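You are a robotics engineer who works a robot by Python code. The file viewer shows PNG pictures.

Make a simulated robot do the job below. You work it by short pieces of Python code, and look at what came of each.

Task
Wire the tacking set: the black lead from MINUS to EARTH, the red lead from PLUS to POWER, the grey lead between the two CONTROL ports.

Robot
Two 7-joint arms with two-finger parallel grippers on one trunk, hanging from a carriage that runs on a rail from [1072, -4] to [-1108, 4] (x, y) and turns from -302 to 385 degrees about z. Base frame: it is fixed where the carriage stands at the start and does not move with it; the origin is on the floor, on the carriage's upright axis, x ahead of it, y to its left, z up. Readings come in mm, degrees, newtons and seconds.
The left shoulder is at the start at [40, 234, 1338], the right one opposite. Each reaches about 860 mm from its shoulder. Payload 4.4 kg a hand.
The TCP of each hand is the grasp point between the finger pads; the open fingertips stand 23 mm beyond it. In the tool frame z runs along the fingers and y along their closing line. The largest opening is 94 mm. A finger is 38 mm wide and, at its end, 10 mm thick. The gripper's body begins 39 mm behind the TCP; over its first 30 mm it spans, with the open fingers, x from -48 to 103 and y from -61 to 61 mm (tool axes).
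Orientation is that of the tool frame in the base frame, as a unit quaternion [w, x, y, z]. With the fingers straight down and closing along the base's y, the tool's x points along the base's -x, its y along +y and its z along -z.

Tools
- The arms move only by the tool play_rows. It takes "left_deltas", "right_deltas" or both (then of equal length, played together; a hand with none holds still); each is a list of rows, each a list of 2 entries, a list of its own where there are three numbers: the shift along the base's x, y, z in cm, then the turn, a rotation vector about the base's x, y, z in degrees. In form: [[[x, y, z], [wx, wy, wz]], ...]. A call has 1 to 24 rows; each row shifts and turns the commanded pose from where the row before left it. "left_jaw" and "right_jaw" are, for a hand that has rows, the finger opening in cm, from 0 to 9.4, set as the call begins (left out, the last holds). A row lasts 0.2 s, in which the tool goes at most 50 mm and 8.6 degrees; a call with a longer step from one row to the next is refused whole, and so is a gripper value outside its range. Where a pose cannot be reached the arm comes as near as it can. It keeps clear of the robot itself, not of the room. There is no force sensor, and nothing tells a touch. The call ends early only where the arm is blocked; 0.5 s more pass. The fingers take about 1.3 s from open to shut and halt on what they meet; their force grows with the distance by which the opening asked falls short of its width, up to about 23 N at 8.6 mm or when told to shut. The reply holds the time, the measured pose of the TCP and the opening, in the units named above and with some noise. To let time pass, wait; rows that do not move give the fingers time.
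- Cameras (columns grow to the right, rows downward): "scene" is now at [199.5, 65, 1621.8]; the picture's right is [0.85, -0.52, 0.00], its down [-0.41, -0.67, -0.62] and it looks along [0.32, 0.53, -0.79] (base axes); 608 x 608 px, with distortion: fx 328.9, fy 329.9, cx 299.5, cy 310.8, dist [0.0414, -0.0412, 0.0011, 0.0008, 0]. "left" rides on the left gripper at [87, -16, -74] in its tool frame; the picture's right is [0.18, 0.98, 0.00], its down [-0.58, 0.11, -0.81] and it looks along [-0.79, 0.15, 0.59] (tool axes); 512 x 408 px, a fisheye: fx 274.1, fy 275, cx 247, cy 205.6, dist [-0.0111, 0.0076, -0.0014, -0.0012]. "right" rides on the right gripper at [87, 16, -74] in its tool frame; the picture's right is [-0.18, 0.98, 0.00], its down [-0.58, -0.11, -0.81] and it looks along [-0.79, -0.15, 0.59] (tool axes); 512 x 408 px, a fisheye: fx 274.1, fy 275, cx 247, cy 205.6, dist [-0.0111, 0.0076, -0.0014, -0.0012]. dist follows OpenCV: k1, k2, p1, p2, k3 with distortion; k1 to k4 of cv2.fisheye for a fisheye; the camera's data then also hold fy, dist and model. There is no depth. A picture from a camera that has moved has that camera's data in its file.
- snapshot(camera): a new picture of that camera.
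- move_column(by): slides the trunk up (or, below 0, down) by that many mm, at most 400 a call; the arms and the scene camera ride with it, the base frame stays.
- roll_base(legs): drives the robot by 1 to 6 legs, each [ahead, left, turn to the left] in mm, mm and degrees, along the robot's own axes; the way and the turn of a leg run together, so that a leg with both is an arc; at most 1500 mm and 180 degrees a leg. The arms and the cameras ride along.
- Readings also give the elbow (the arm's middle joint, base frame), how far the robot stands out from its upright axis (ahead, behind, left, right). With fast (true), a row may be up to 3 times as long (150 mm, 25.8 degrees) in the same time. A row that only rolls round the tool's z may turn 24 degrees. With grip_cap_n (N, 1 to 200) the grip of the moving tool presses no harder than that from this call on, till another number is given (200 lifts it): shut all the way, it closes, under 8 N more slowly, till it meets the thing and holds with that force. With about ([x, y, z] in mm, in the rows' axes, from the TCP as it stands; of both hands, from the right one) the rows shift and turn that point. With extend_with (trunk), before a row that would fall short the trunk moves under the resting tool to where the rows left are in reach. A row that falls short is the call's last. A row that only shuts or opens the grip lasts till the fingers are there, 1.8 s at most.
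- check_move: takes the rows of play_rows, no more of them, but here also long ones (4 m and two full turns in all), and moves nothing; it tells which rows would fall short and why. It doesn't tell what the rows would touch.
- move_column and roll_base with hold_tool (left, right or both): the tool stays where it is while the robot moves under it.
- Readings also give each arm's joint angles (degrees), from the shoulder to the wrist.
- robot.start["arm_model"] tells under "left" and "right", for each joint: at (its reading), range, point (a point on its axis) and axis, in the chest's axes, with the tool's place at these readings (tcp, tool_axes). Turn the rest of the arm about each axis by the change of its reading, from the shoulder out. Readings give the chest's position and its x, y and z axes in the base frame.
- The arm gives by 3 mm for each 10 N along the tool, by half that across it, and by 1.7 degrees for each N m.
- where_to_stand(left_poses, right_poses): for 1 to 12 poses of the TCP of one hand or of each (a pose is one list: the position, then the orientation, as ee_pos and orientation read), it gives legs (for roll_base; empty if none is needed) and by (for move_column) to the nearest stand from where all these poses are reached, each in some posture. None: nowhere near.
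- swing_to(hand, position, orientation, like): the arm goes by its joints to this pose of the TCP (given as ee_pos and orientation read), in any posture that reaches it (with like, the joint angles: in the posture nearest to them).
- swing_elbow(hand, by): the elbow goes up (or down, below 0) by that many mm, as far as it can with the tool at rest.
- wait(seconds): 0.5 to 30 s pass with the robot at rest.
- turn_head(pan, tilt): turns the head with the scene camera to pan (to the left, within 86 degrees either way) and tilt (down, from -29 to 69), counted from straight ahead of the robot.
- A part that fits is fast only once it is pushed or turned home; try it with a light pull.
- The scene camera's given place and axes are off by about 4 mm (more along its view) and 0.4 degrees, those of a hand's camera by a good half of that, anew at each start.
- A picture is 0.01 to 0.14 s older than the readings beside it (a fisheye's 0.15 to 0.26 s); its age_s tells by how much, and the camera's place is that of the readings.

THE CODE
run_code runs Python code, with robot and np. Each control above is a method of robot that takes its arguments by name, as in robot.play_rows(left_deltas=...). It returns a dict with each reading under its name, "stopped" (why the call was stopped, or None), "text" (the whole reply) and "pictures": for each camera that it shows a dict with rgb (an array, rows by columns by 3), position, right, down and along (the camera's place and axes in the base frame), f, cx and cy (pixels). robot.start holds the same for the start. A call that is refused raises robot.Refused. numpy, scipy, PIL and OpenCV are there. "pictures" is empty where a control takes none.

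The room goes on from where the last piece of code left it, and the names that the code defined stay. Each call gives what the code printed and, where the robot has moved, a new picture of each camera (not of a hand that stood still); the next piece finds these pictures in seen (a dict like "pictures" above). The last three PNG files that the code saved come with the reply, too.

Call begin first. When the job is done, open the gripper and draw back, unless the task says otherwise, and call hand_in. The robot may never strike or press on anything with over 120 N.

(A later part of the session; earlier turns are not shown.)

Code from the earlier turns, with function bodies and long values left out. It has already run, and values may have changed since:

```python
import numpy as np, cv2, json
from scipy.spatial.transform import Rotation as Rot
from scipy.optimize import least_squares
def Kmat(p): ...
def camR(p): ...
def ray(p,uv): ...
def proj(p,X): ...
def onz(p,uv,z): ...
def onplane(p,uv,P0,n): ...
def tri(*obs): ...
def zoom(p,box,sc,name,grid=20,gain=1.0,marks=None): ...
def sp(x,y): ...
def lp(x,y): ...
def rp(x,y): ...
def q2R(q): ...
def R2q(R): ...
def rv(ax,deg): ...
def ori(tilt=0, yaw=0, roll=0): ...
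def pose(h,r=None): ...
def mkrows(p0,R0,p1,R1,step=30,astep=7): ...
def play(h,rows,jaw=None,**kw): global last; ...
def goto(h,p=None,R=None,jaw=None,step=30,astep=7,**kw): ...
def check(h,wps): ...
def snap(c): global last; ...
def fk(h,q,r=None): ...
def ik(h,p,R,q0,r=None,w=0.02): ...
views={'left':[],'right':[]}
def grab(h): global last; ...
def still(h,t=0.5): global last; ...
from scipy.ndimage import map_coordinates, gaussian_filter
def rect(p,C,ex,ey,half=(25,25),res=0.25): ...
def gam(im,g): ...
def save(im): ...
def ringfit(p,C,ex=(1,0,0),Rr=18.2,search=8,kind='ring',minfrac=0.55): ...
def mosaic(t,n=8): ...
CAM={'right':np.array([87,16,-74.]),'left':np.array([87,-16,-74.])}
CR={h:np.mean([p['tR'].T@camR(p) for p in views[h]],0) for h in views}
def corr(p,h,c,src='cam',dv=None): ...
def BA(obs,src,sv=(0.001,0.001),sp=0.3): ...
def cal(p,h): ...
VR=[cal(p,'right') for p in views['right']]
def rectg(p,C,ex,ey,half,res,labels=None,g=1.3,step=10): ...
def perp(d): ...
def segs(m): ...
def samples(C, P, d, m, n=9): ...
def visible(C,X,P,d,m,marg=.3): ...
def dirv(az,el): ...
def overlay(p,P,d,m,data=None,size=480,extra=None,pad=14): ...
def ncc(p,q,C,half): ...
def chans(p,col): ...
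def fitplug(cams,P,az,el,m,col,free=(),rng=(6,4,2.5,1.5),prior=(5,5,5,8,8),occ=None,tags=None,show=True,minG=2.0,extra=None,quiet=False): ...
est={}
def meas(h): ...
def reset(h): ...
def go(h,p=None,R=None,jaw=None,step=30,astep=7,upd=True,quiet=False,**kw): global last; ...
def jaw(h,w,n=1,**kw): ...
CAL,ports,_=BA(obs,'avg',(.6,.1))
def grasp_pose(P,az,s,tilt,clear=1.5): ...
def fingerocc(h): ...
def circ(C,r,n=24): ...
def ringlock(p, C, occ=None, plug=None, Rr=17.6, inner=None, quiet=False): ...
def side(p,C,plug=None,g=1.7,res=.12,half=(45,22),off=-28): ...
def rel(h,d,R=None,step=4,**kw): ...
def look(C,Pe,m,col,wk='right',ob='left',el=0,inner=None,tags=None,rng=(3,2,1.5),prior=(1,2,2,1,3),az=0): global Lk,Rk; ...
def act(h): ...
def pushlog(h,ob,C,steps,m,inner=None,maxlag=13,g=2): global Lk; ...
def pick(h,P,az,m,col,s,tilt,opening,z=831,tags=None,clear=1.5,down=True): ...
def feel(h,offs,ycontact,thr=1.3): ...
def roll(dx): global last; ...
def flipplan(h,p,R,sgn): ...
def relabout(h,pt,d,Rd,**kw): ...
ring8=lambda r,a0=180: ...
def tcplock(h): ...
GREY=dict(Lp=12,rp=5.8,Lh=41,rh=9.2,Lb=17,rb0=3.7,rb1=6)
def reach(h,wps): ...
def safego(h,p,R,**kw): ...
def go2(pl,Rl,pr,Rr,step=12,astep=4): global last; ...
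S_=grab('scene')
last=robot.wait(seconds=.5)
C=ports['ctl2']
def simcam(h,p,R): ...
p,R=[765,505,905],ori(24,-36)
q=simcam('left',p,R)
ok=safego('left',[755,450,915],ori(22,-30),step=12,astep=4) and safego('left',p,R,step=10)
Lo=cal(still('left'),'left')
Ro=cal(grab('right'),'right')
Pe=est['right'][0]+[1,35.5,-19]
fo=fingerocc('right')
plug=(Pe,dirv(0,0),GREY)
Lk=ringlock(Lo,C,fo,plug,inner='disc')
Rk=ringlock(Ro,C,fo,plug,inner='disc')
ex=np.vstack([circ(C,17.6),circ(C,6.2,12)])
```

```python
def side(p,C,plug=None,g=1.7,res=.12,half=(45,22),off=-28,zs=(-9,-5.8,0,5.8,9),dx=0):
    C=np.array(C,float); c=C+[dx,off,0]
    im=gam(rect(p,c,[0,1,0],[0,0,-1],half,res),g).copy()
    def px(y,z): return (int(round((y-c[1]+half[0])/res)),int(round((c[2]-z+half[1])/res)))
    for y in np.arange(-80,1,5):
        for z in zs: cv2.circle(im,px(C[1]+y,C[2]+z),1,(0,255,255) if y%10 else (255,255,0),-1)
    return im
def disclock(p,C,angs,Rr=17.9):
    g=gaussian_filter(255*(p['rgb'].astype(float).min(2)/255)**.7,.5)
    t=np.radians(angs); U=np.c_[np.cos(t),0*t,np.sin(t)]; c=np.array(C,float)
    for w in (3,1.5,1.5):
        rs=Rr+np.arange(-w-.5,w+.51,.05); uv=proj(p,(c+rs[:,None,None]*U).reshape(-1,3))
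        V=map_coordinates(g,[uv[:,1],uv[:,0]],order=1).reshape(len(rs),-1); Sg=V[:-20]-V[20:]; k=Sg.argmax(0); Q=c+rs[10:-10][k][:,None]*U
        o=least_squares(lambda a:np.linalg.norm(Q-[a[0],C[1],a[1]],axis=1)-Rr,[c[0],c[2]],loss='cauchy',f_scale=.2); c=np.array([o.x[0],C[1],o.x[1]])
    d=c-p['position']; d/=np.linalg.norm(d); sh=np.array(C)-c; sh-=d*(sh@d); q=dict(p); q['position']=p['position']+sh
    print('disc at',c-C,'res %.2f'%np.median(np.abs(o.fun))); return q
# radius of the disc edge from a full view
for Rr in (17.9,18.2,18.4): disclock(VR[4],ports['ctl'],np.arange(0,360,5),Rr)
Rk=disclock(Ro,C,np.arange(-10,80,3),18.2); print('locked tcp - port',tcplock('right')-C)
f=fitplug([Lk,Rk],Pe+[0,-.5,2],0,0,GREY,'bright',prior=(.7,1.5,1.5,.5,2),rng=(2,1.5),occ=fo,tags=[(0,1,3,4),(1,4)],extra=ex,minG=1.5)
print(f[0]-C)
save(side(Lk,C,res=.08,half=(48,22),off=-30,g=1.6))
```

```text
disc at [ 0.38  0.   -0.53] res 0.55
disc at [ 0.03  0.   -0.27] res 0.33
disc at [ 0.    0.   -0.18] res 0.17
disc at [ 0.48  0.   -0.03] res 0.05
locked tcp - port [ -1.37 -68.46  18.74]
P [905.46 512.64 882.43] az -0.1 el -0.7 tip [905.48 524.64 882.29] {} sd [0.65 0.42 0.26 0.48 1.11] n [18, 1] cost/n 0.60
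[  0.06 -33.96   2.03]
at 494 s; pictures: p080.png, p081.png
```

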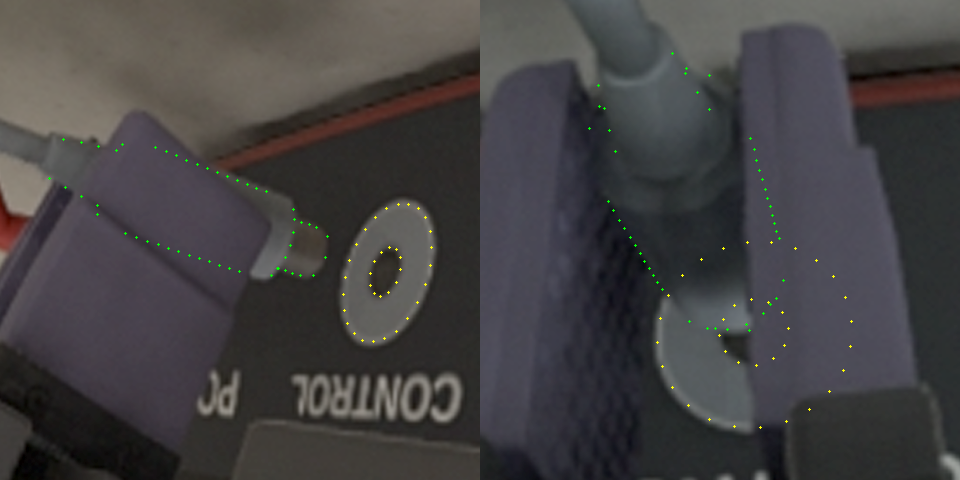

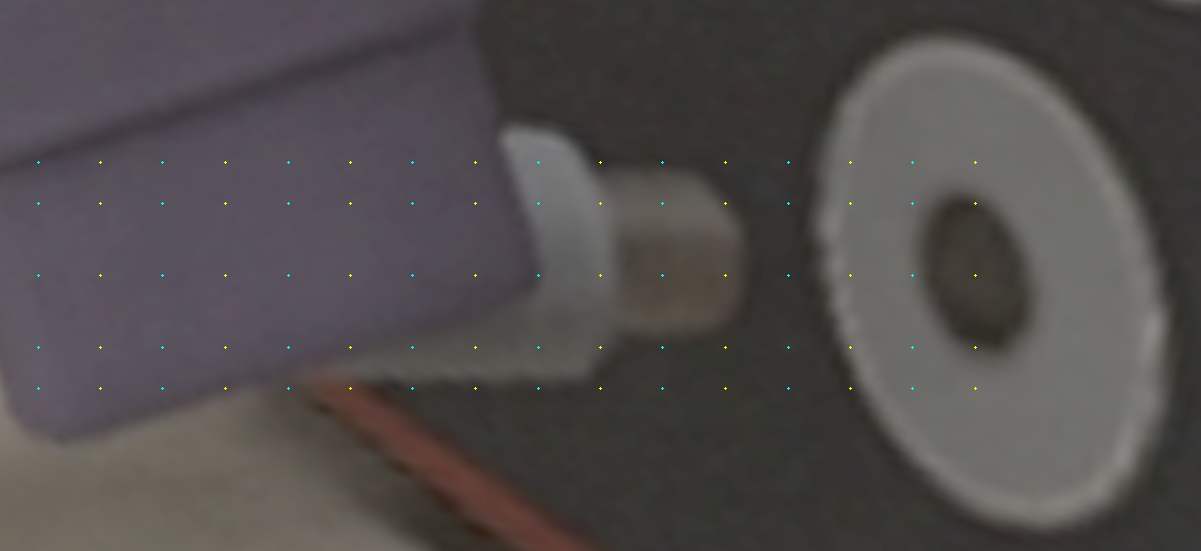

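```python
def lookg(C,Pe,wk,ob,angs):
    global Lk,Rk
    Lo=cal(still(ob),ob); Ro=cal(grab(wk),wk); fo=fingerocc(wk); plug=(Pe,dirv(0,0),GREY)
    Lk=ringlock(Lo,C,fo,plug,inner='disc'); Rk=disclock(Ro,C,angs,18.2); print('locked tcp - port',tcplock(wk)-C)
    ex=np.vstack([circ(C,17.6),circ(C,6.2,12)])
    a=np.hstack([overlay(p_,Pe,dirv(0,0),GREY,extra=ex,size=600) for p_ in (Lk,Rk)]); b=side(Lk,C,res=.08,half=(48,22),off=-30,g=1.6)[:,:1200]
    save(np.vstack([a,b]))
dd=np.array([0.5,18,-1.8]); rel('right',dd)
lookg(C,f[0]+dd,'right','left',np.arange(10,80,3))
```

```text
right [905.14 495.94 897.44] cam-err [-1.31 -1.04 -0.94] tcp-err [-1.04  0.76  0.36] rot [-0.    0.12  0.01] jaw 17.5 J [67.5, 45.0, -106.9, 100.3, 46.3, -55.5, 73.7]
ring at [ 0.8   0.   -0.38] r 18.05 n 60 rms 0.16 shift [-0.23  0.41  0.21]
disc at [-0.36  0.   -0.2 ] res 0.05
locked tcp - port [ -1.16 -51.07  16.82]
at 496 s; pictures: scene, right, p082.png
```

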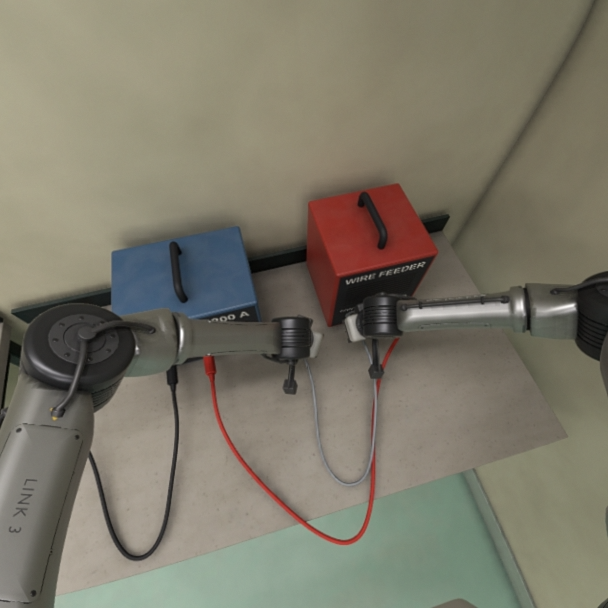

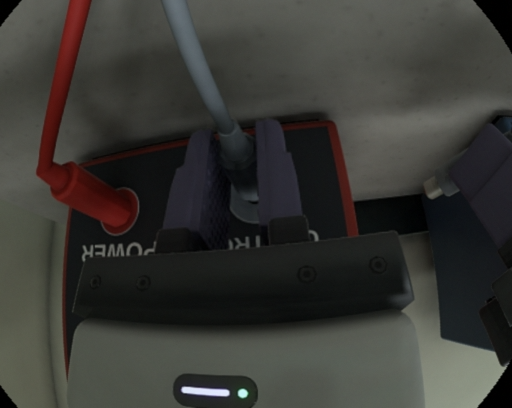

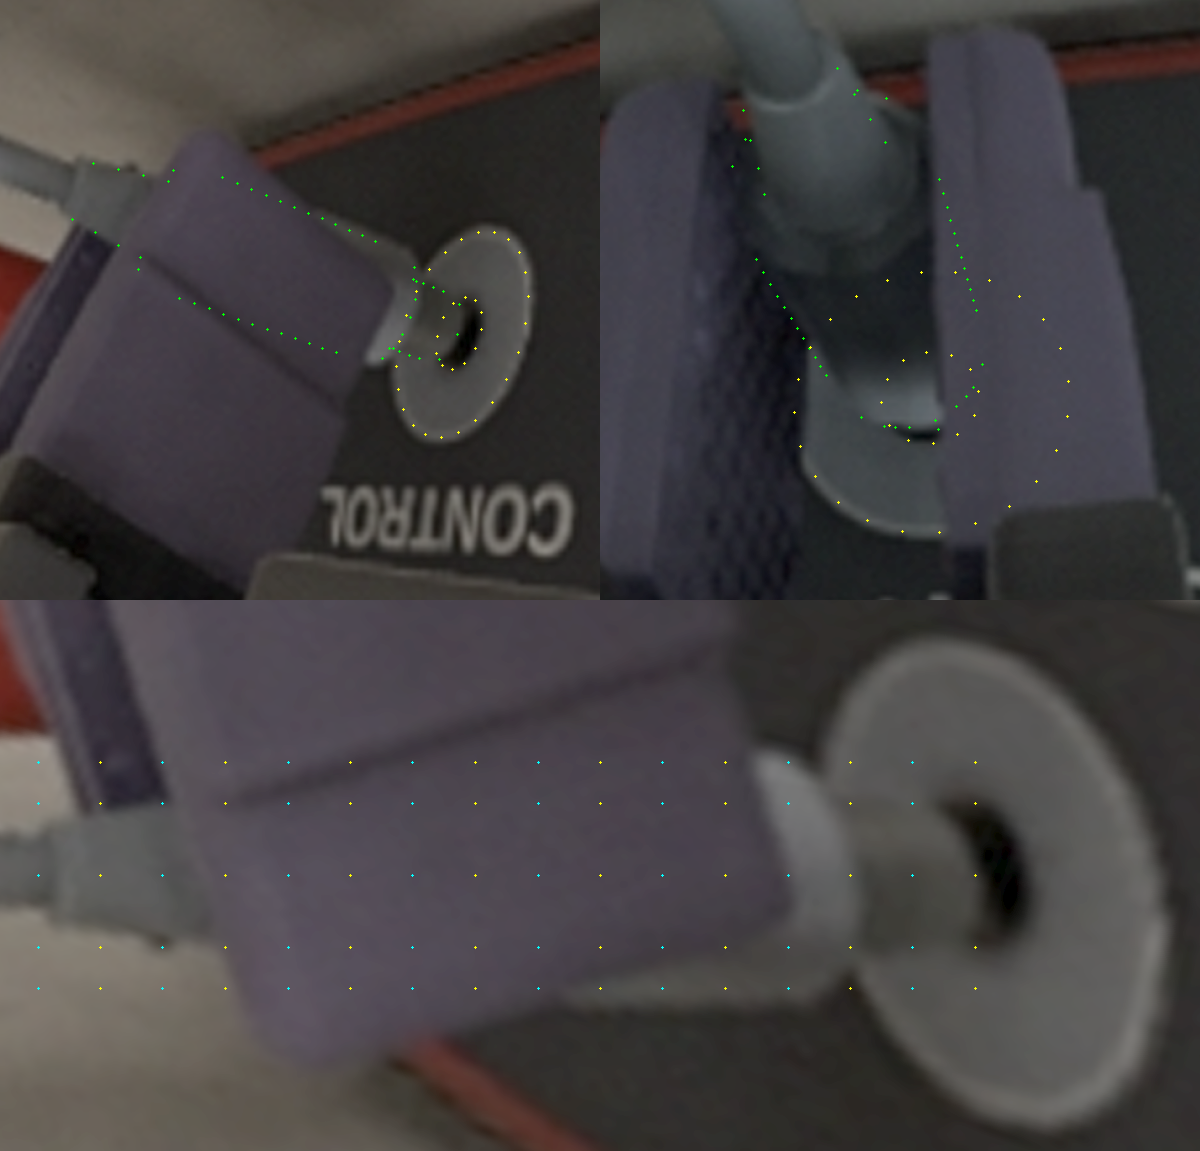

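```python
rel('right',[0.3,0,0],quiet=True)
pushlog('right','left',C,[6.5],GREY,inner='disc',g=1.6)
```

```text
cmd y 502.4 act [903.48 500.87 896.94] lag [1.96 1.57 0.5 ] chest [662.0, -3.0, 1334.1] jaw 17.5 ringshift [-0.09  0.19  0.15]
at 498 s; pictures: scene, right, p083.png
```

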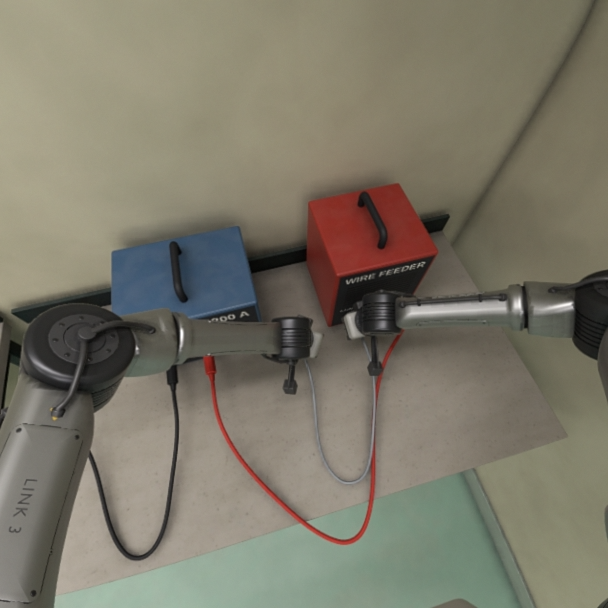

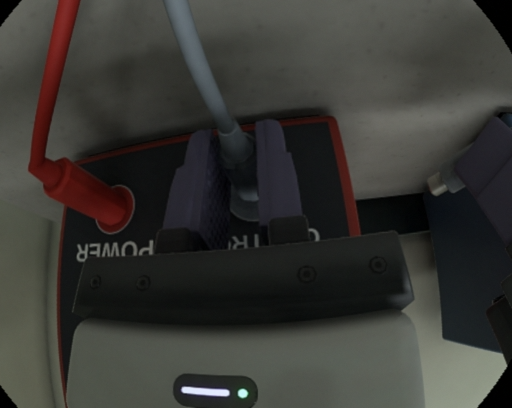

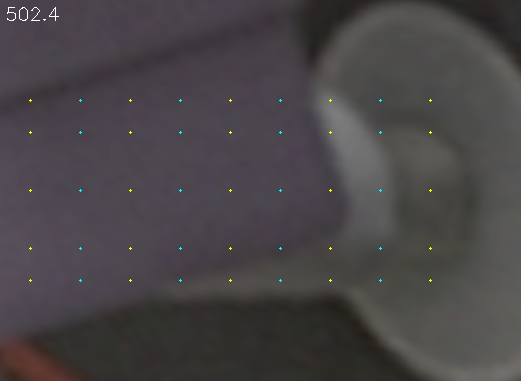

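```python
pushlog('right','left',C,[2,2.5,2.5],GREY,inner='disc',g=1.6,maxlag=5)
```

```text
cmd y 504.4 act [904.35 501.84 897.49] lag [ 1.09  2.6  -0.05] chest [662.0, -3.2, 1334.1] jaw 17.5 ringshift [-0.94  1.45  0.37]
cmd y 506.9 act [904.54 504.17 897.56] lag [ 0.9   2.77 -0.11] chest [662.0, -3.2, 1334.1] jaw 17.5 ringshift [-0.99  1.48  0.28]
cmd y 509.4 act [904.86 505.08 897.25] lag [0.57 4.36 0.19] chest [663.1, -4.1, 1335.3] jaw 17.5 ringshift [-1.11  1.65  0.3 ]
at 501 s; pictures: scene, right, p084.png
```

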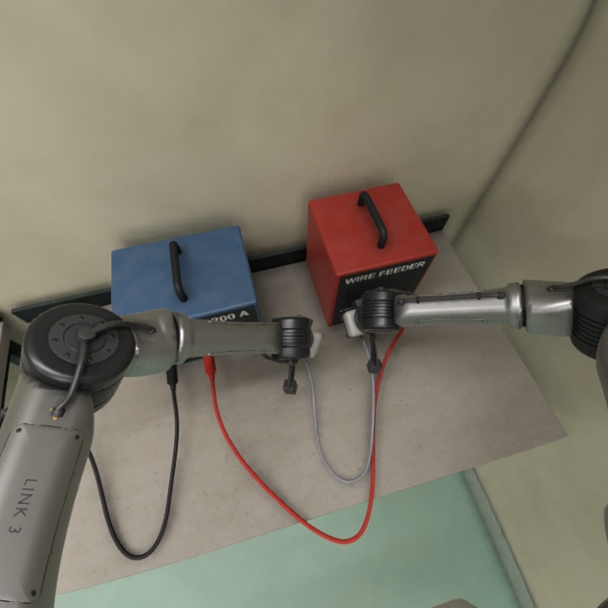

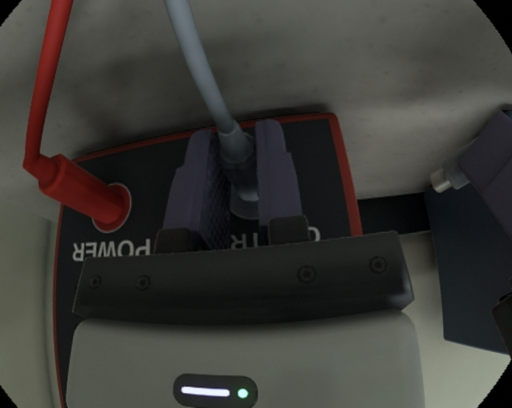

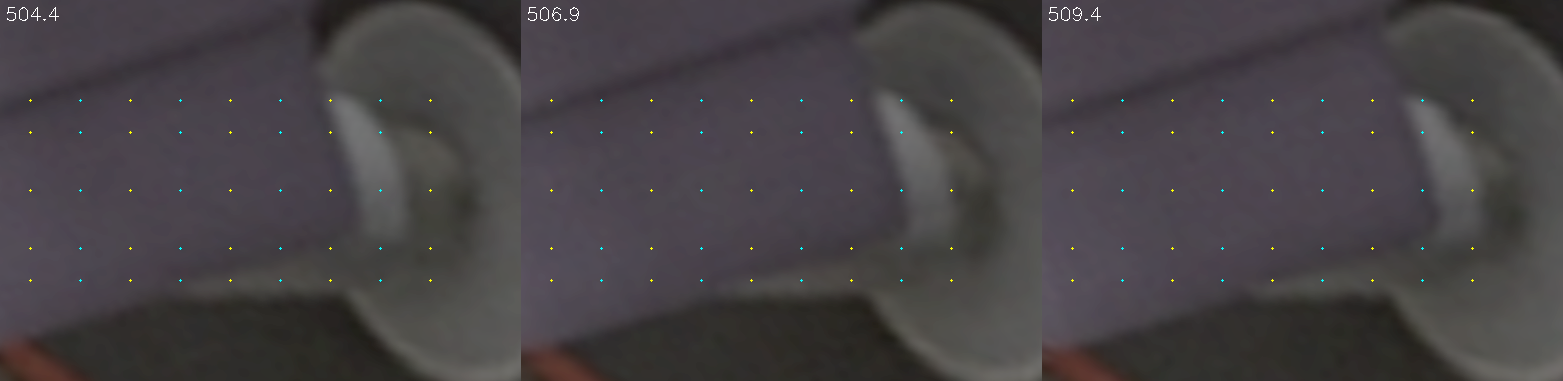

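```python
pushlog('right','left',C,[2,2,1.5,1.5],GREY,inner='disc',g=1.6,maxlag=10)
```

```text
cmd y 511.4 act [904.89 506.5  897.21] lag [0.55 4.94 0.23] chest [663.2, -4.5, 1335.3] jaw 17.5 ringshift [-1.03  1.52  0.27]
cmd y 513.4 act [904.13 506.31 896.52] lag [1.31 7.13 0.92] chest [662.6, -5.2, 1334.2] jaw 17.5 ringshift [-0.88  1.22  0.05]
cmd y 514.9 act [904.18 506.5  896.44] lag [1.26 8.44 1.  ] chest [662.6, -4.9, 1334.2] jaw 17.5 ringshift [-0.59  0.78 -0.09]
cmd y 516.4 act [904.82 510.35 897.16] lag [0.62 6.09 0.28] chest [662.6, -4.9, 1334.2] jaw 17.5 ringshift [-0.45  0.66  0.12]
at 505 s; pictures: scene, right, p085.png
```

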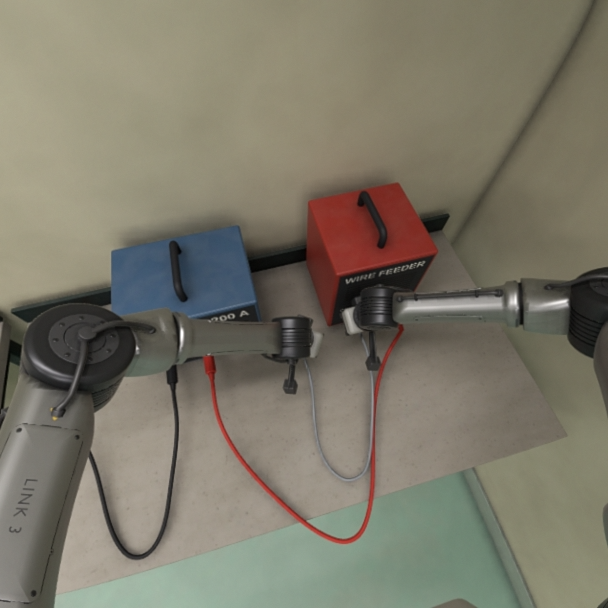

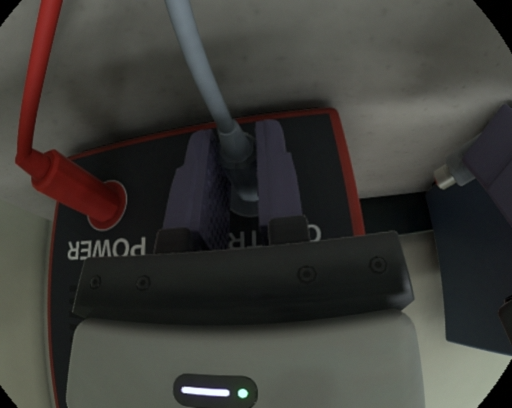

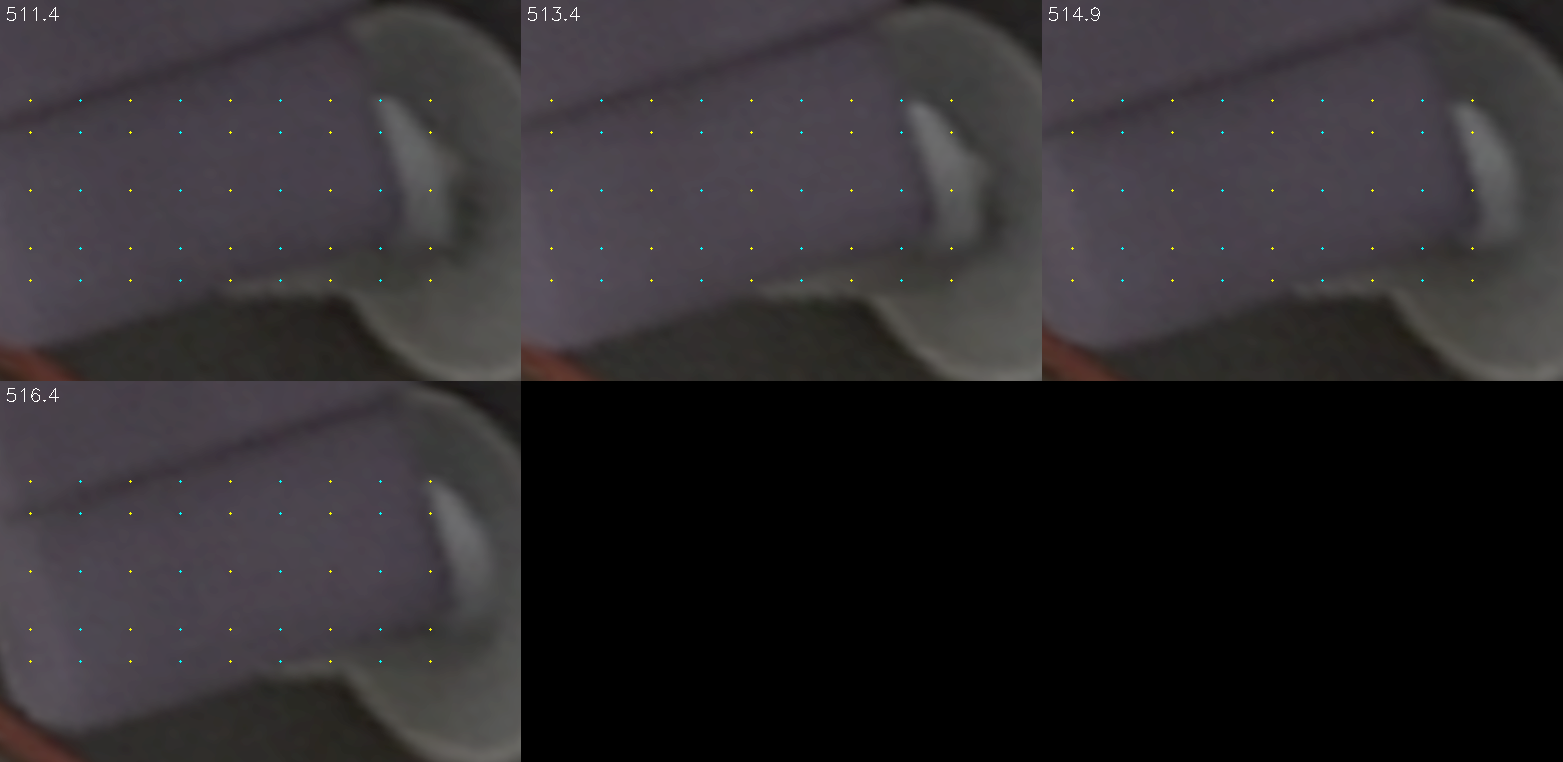

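```python
pushlog('right','left',C,[2,-7.8,-2.5,2.5],GREY,inner='disc',g=1.6)
jaw('right',3.0)
rel('right',[0,-8,40],step=8)
Lo=cal(still('left'),'left'); Lk=ringlock(Lo,C,None,(C,dirv(0,0),GREY),inner='disc'); save(side(Lk,C,res=.09,half=(45,22),off=-25,g=1.5))
go('right',[905,450,1010],ori(15,0))
```

```text
cmd y 518.4 act [904.22 511.63 897.22] lag [1.22 6.82 0.22] chest [662.6, -5.2, 1334.2] jaw 17.5 ringshift [-1.19  1.92  0.72]
cmd y 510.6 act [904.59 511.6  896.84] lag [ 0.84 -0.96  0.61] chest [661.6, -1.8, 1336.8] jaw 17.5 ringshift [-0.1   0.74  1.45]
cmd y 508.1 act [904.55 511.53 896.8 ] lag [ 0.88 -3.39  0.64] chest [661.6, -1.4, 1336.7] jaw 17.5 ringshift [0.22 0.21 1.24]
cmd y 510.6 act [904.6  511.49 896.83] lag [ 0.84 -0.85  0.61] chest [661.7, -1.8, 1336.8] jaw 17.5 ringshift [-0.96  1.3  -0.11]
right jaw 29.6
right [905.44 502.64 937.44] cam-err [-1.19 -0.99  0.08] tcp-err [-0.54  0.96  1.46] rot [0.01 0.15 0.14] jaw 29.6 J [71.1, 46.7, -105.7, 103.7, 49.8, -58.7, 72.0]
ring at [ 2.71  0.   -0.5 ] r 18.09 n 57 rms 0.16 shift [-0.93  1.28 -0.02]
right [ 905.  450. 1010.] cam-err [ 0.46 -0.93  0.99] tcp-err [-0.2  0.8  0.1] rot [-0.14  0.35  0.02] jaw 29.6 J [77.2, 53.8, -104.4, 119.5, 55.6, -67.8, 74.3]
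at 514 s; pictures: scene, right, p086.png, p087.png
```

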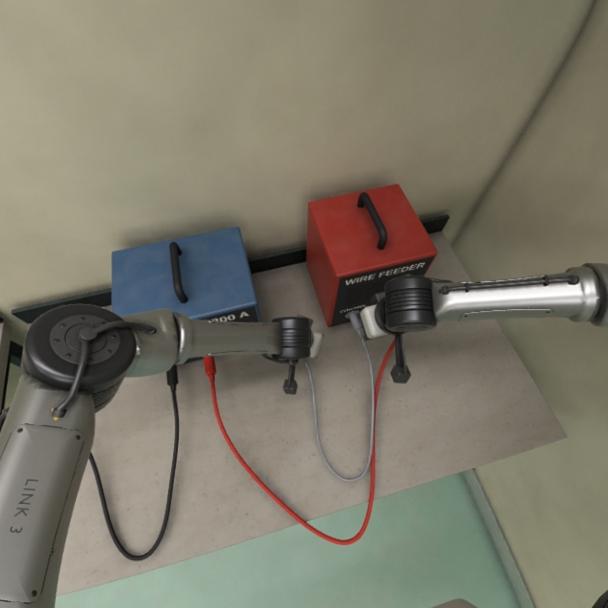

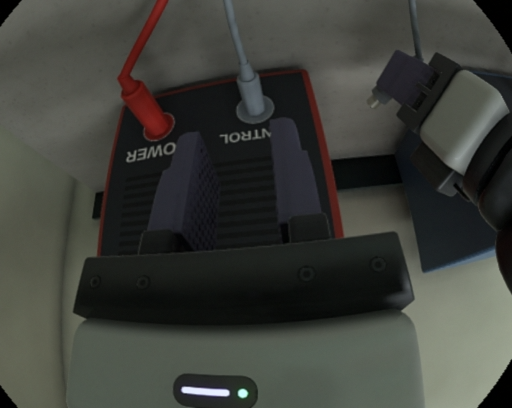

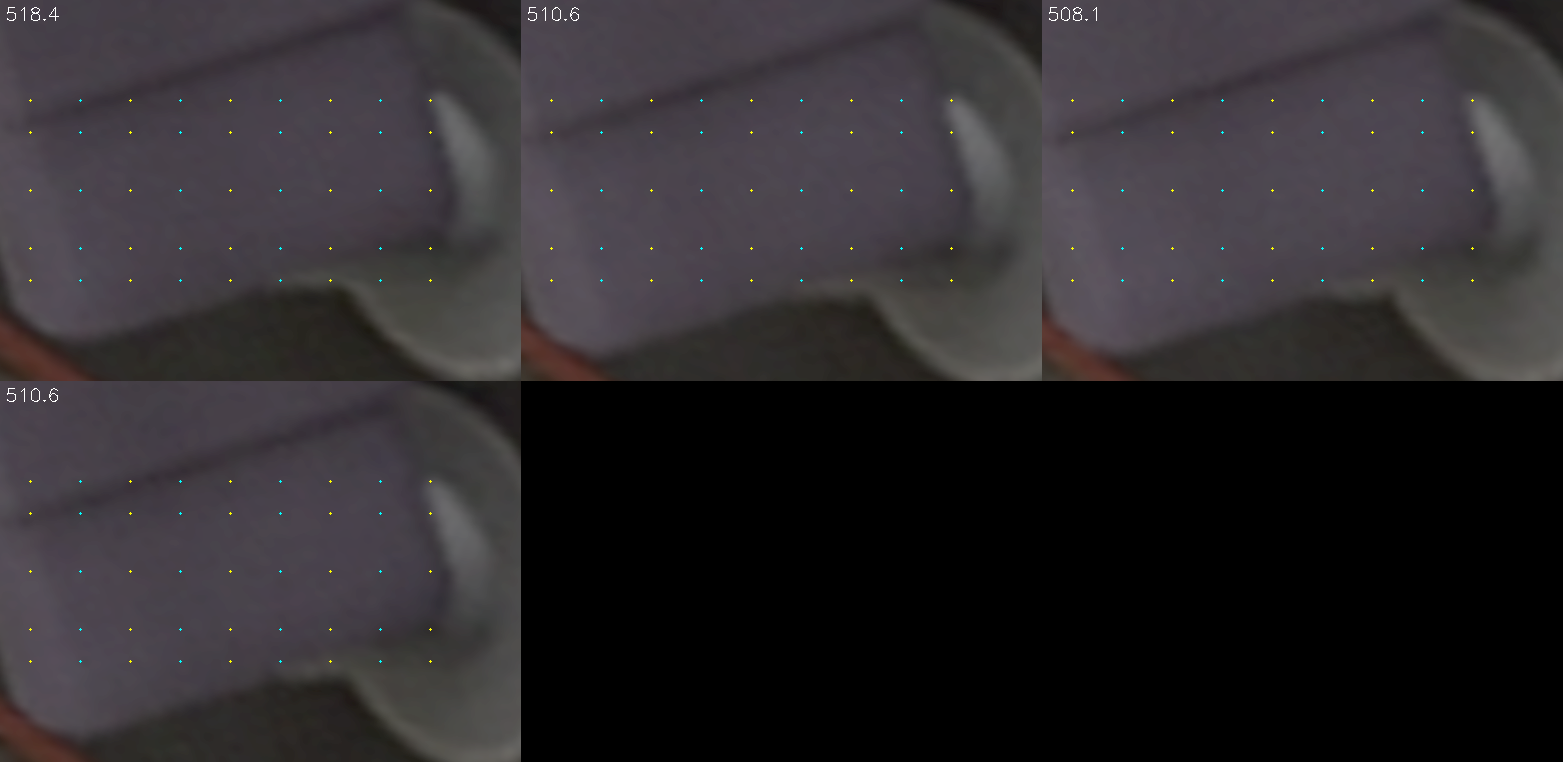

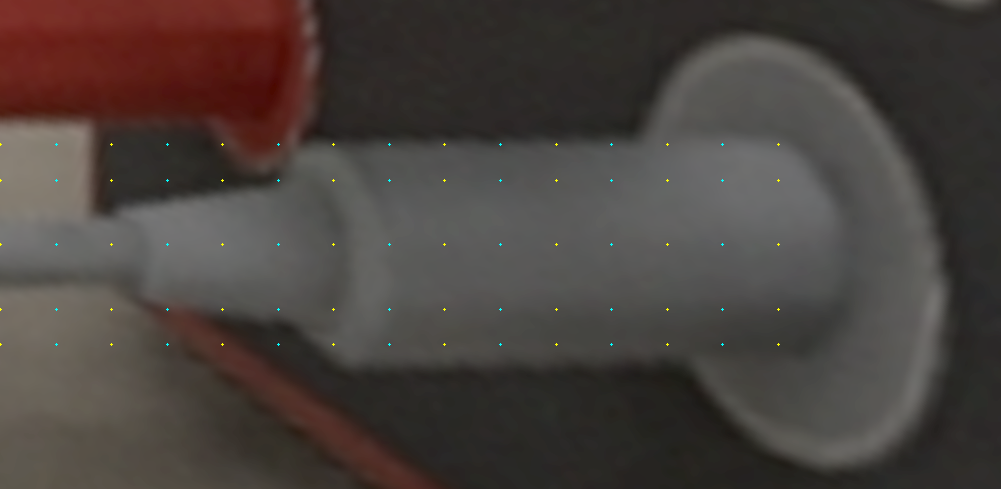

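```python
C=ports['ctl']
ok=safego('left',[750,455,915],ori(22,-28),step=10) and safego('left',[C[0]-1.8,478,897.3],ori(18,0),step=10,astep=4)
ok=ok and safego('right',[800,450,1000],ori(20,60),jaw=9.4) and safego('right',[762,470,910],ori(22,72),step=15)
reset('left')
Pe=est['left'][0]+[1.5,35.5,-17]
lookg(C,Pe,'left','right',np.arange(100,190,3))
f=fitplug([Lk],Pe,0,0,GREY,'bright',prior=(.3,1.5,1.5,.3,2),rng=(3,2,1.5),occ=fingerocc('left'),tags=(0,1,3,4),minG=1.5,show=False); print(f[0]-C)
```

```text
left [750. 455. 915.] cam-err [ 0.24  1.28 -1.11] tcp-err [ 0.3  0.7 -0.7] rot [ 0.02 -0.26 -0.07] jaw 17.6 J [80.6, -0.2, -125.8, 90.1, -128.9, 49.8, -93.9]
left [629.05 478.   897.3 ] cam-err [-0.08 -0.73  2.35] tcp-err [-0.55 -1.2   1.4 ] rot [-0.1   0.1  -0.14] jaw 17.6 J [79.1, 13.4, -124.8, 94.8, -128.2, 56.7, -77.5]
right [ 800.  450. 1000.] cam-err [-0.04 -1.65 -1.01] tcp-err [-1.   0.4 -0.7] rot [ 0.34 -0.02  0.11] jaw 93.7 J [80.0, 42.9, -110.3, 114.8, 63.2, -50.0, 20.3]
right [762. 470. 910.] cam-err [-0.34 -1.14  0.12] tcp-err [0.1 0.2 0. ] rot [-0.28 -0.13 -0.25] jaw 93.7 J [74.2, 32.7, -114.9, 98.9, 67.7, -38.5, 3.7]
ring at [0.94 0.   0.89] r 17.81 n 79 rms 0.22 shift [-0.09 -0.48 -0.64]
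disc at [-1.1   0.    0.86] res 0.05
locked tcp - port [ -1.49 -70.4   18.41]
P [630.29 512.56 879.45] az 0.0 el -1.0 tip [630.29 524.56 879.24] {} sd [0.3  0.3  0.25 0.3  1.34] n [13] cost/n 0.55
[ -0.57 -34.74  -0.67]
at 523 s; pictures: scene, right, left, p088.png
```

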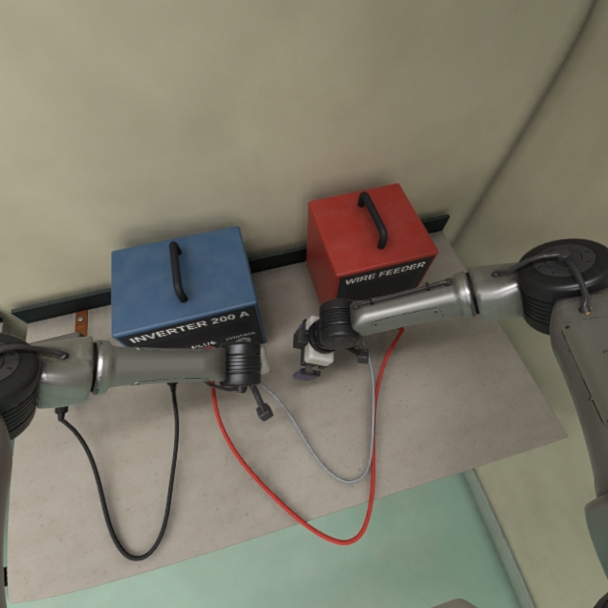

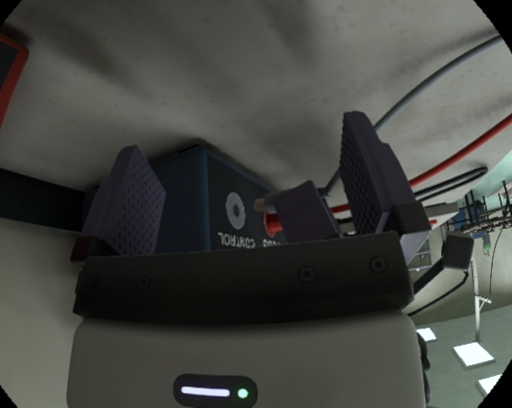

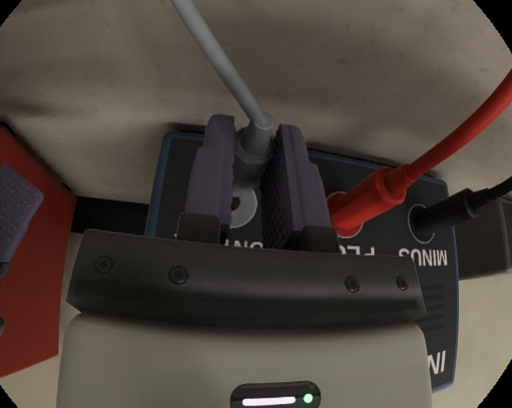

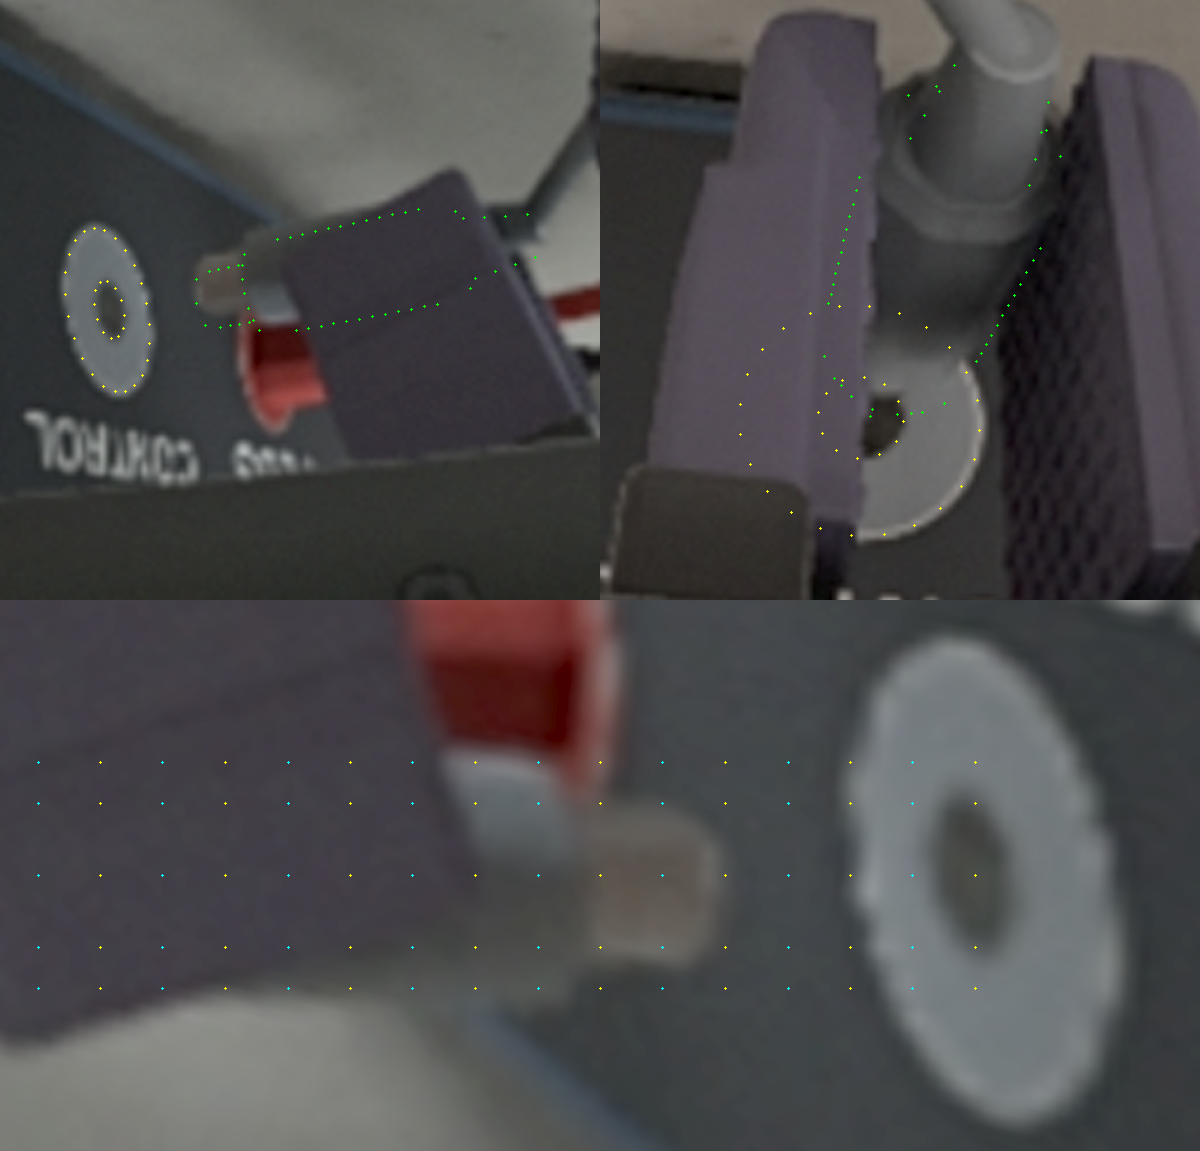

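```python
dd=np.array([0,19,0.9]); rel('left',dd)
lookg(C,f[0]+dd+[.5,0,0],'left','right',np.arange(100,170,3))
```

```text
left [628.74 496.06 900.19] cam-err [-0.56  1.05 -0.6 ] tcp-err [ 0.26  1.34 -0.59] rot [ 0.    0.03 -0.04] jaw 17.6 J [79.5, 13.0, -124.3, 91.3, -125.6, 55.1, -81.2]
ring at [0.75 0.   0.79] r 17.86 n 70 rms 0.16 shift [-0.05 -0.39 -0.59]
disc at [-1.33  0.    0.69] res 0.08
locked tcp - port [ -1.36 -50.58  18.78]
at 525 s; pictures: scene, left, p089.png
```

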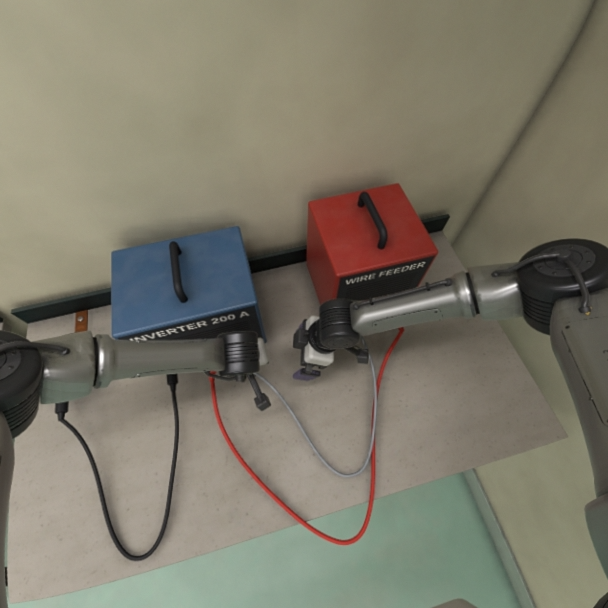

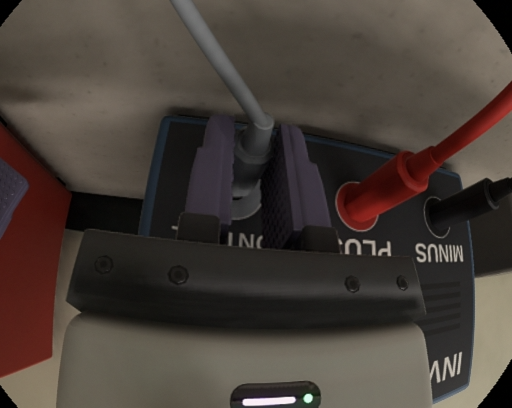

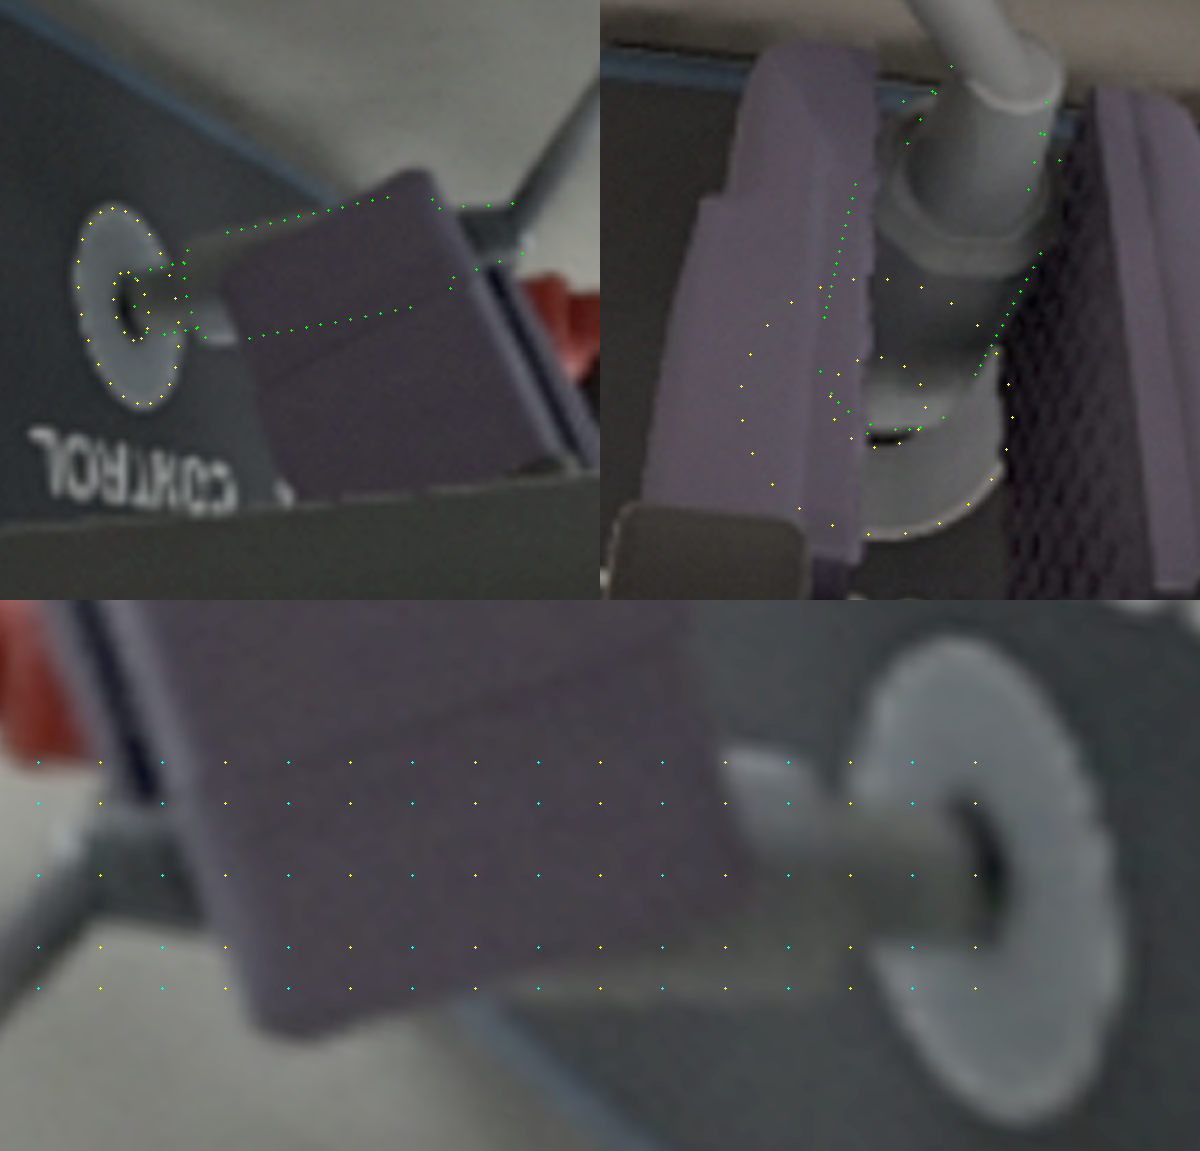

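```python
rel('left',[-0.1,0,0],quiet=True)
pushlog('left','right',C,[5.5,2.5],GREY,inner='disc',g=1.6,maxlag=3)
```

```text
cmd y 501.6 act [630.19 502.29 899.54] lag [-1.55 -0.73  0.65] chest [662.5, -3.2, 1334.3] jaw 17.6 ringshift [ 0.04 -0.24 -0.62]
cmd y 504.1 act [628.79 502.65 898.73] lag [-0.15  1.4   1.46] chest [662.5, -3.5, 1334.3] jaw 17.6 ringshift [-0.08 -0.32 -0.33]
at 528 s; pictures: scene, left, p090.png
```

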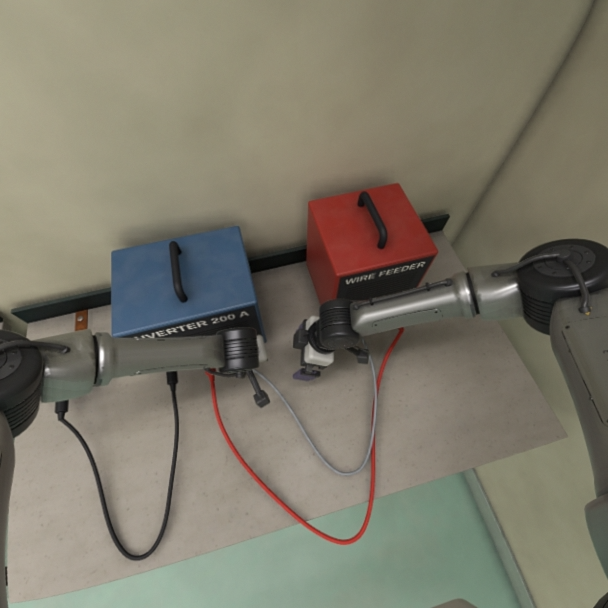

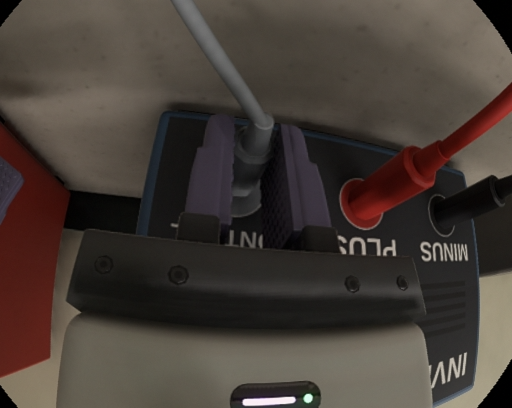

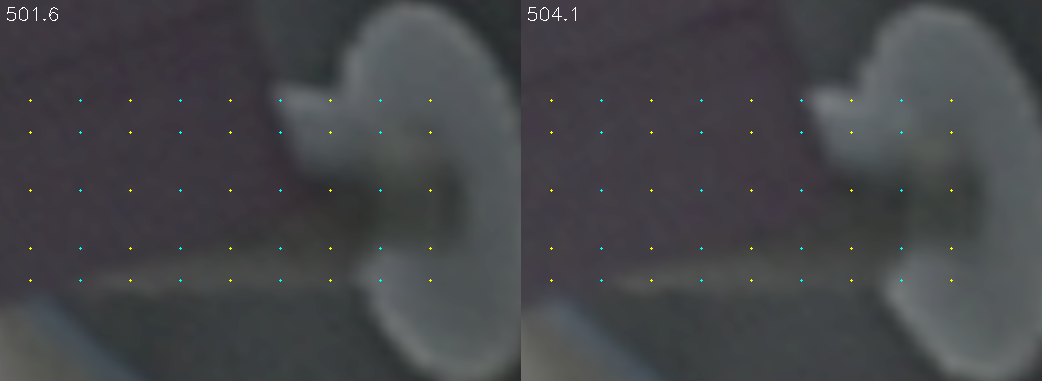

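```python
rel('left',[0.2,0,-0.3],quiet=True)
pushlog('left','right',C,[3,3,2.5,2,1.5,1.5],GREY,inner='disc',g=1.6,maxlag=10)
```

```text
cmd y 507.1 act [629.46 505.29 899.43] lag [-0.62  1.77  0.46] chest [662.4, -3.5, 1334.3] jaw 17.6 ringshift [-0.12 -0.43 -0.42]
cmd y 510.1 act [628.99 506.73 899.36] lag [-0.15  3.32  0.53] chest [663.4, -4.4, 1334.0] jaw 17.6 ringshift [ 0.02 -0.23 -0.53]
cmd y 512.6 act [628.96 507.26 898.87] lag [-0.12  5.3   1.02] chest [663.2, -4.7, 1334.0] jaw 17.6 ringshift [ 0.1   0.1  -0.16]
cmd y 514.6 act [628.89 507.83 899.  ] lag [-0.05  6.73  0.89] chest [662.4, -4.4, 1333.8] jaw 17.6 ringshift [-0.05 -0.15 -0.12]
cmd y 516.1 act [629.66 511.76 899.53] lag [-0.81  4.3   0.36] chest [662.4, -4.0, 1333.8] jaw 17.6 ringshift [ 0.   -0.04 -0.1 ]
cmd y 517.6 act [628.96 511.64 899.24] lag [-0.12  5.92  0.65] chest [662.5, -4.1, 1333.8] jaw 17.6 ringshift [-0.01 -0.07 -0.12]
at 534 s; pictures: scene, left, p091.png
```

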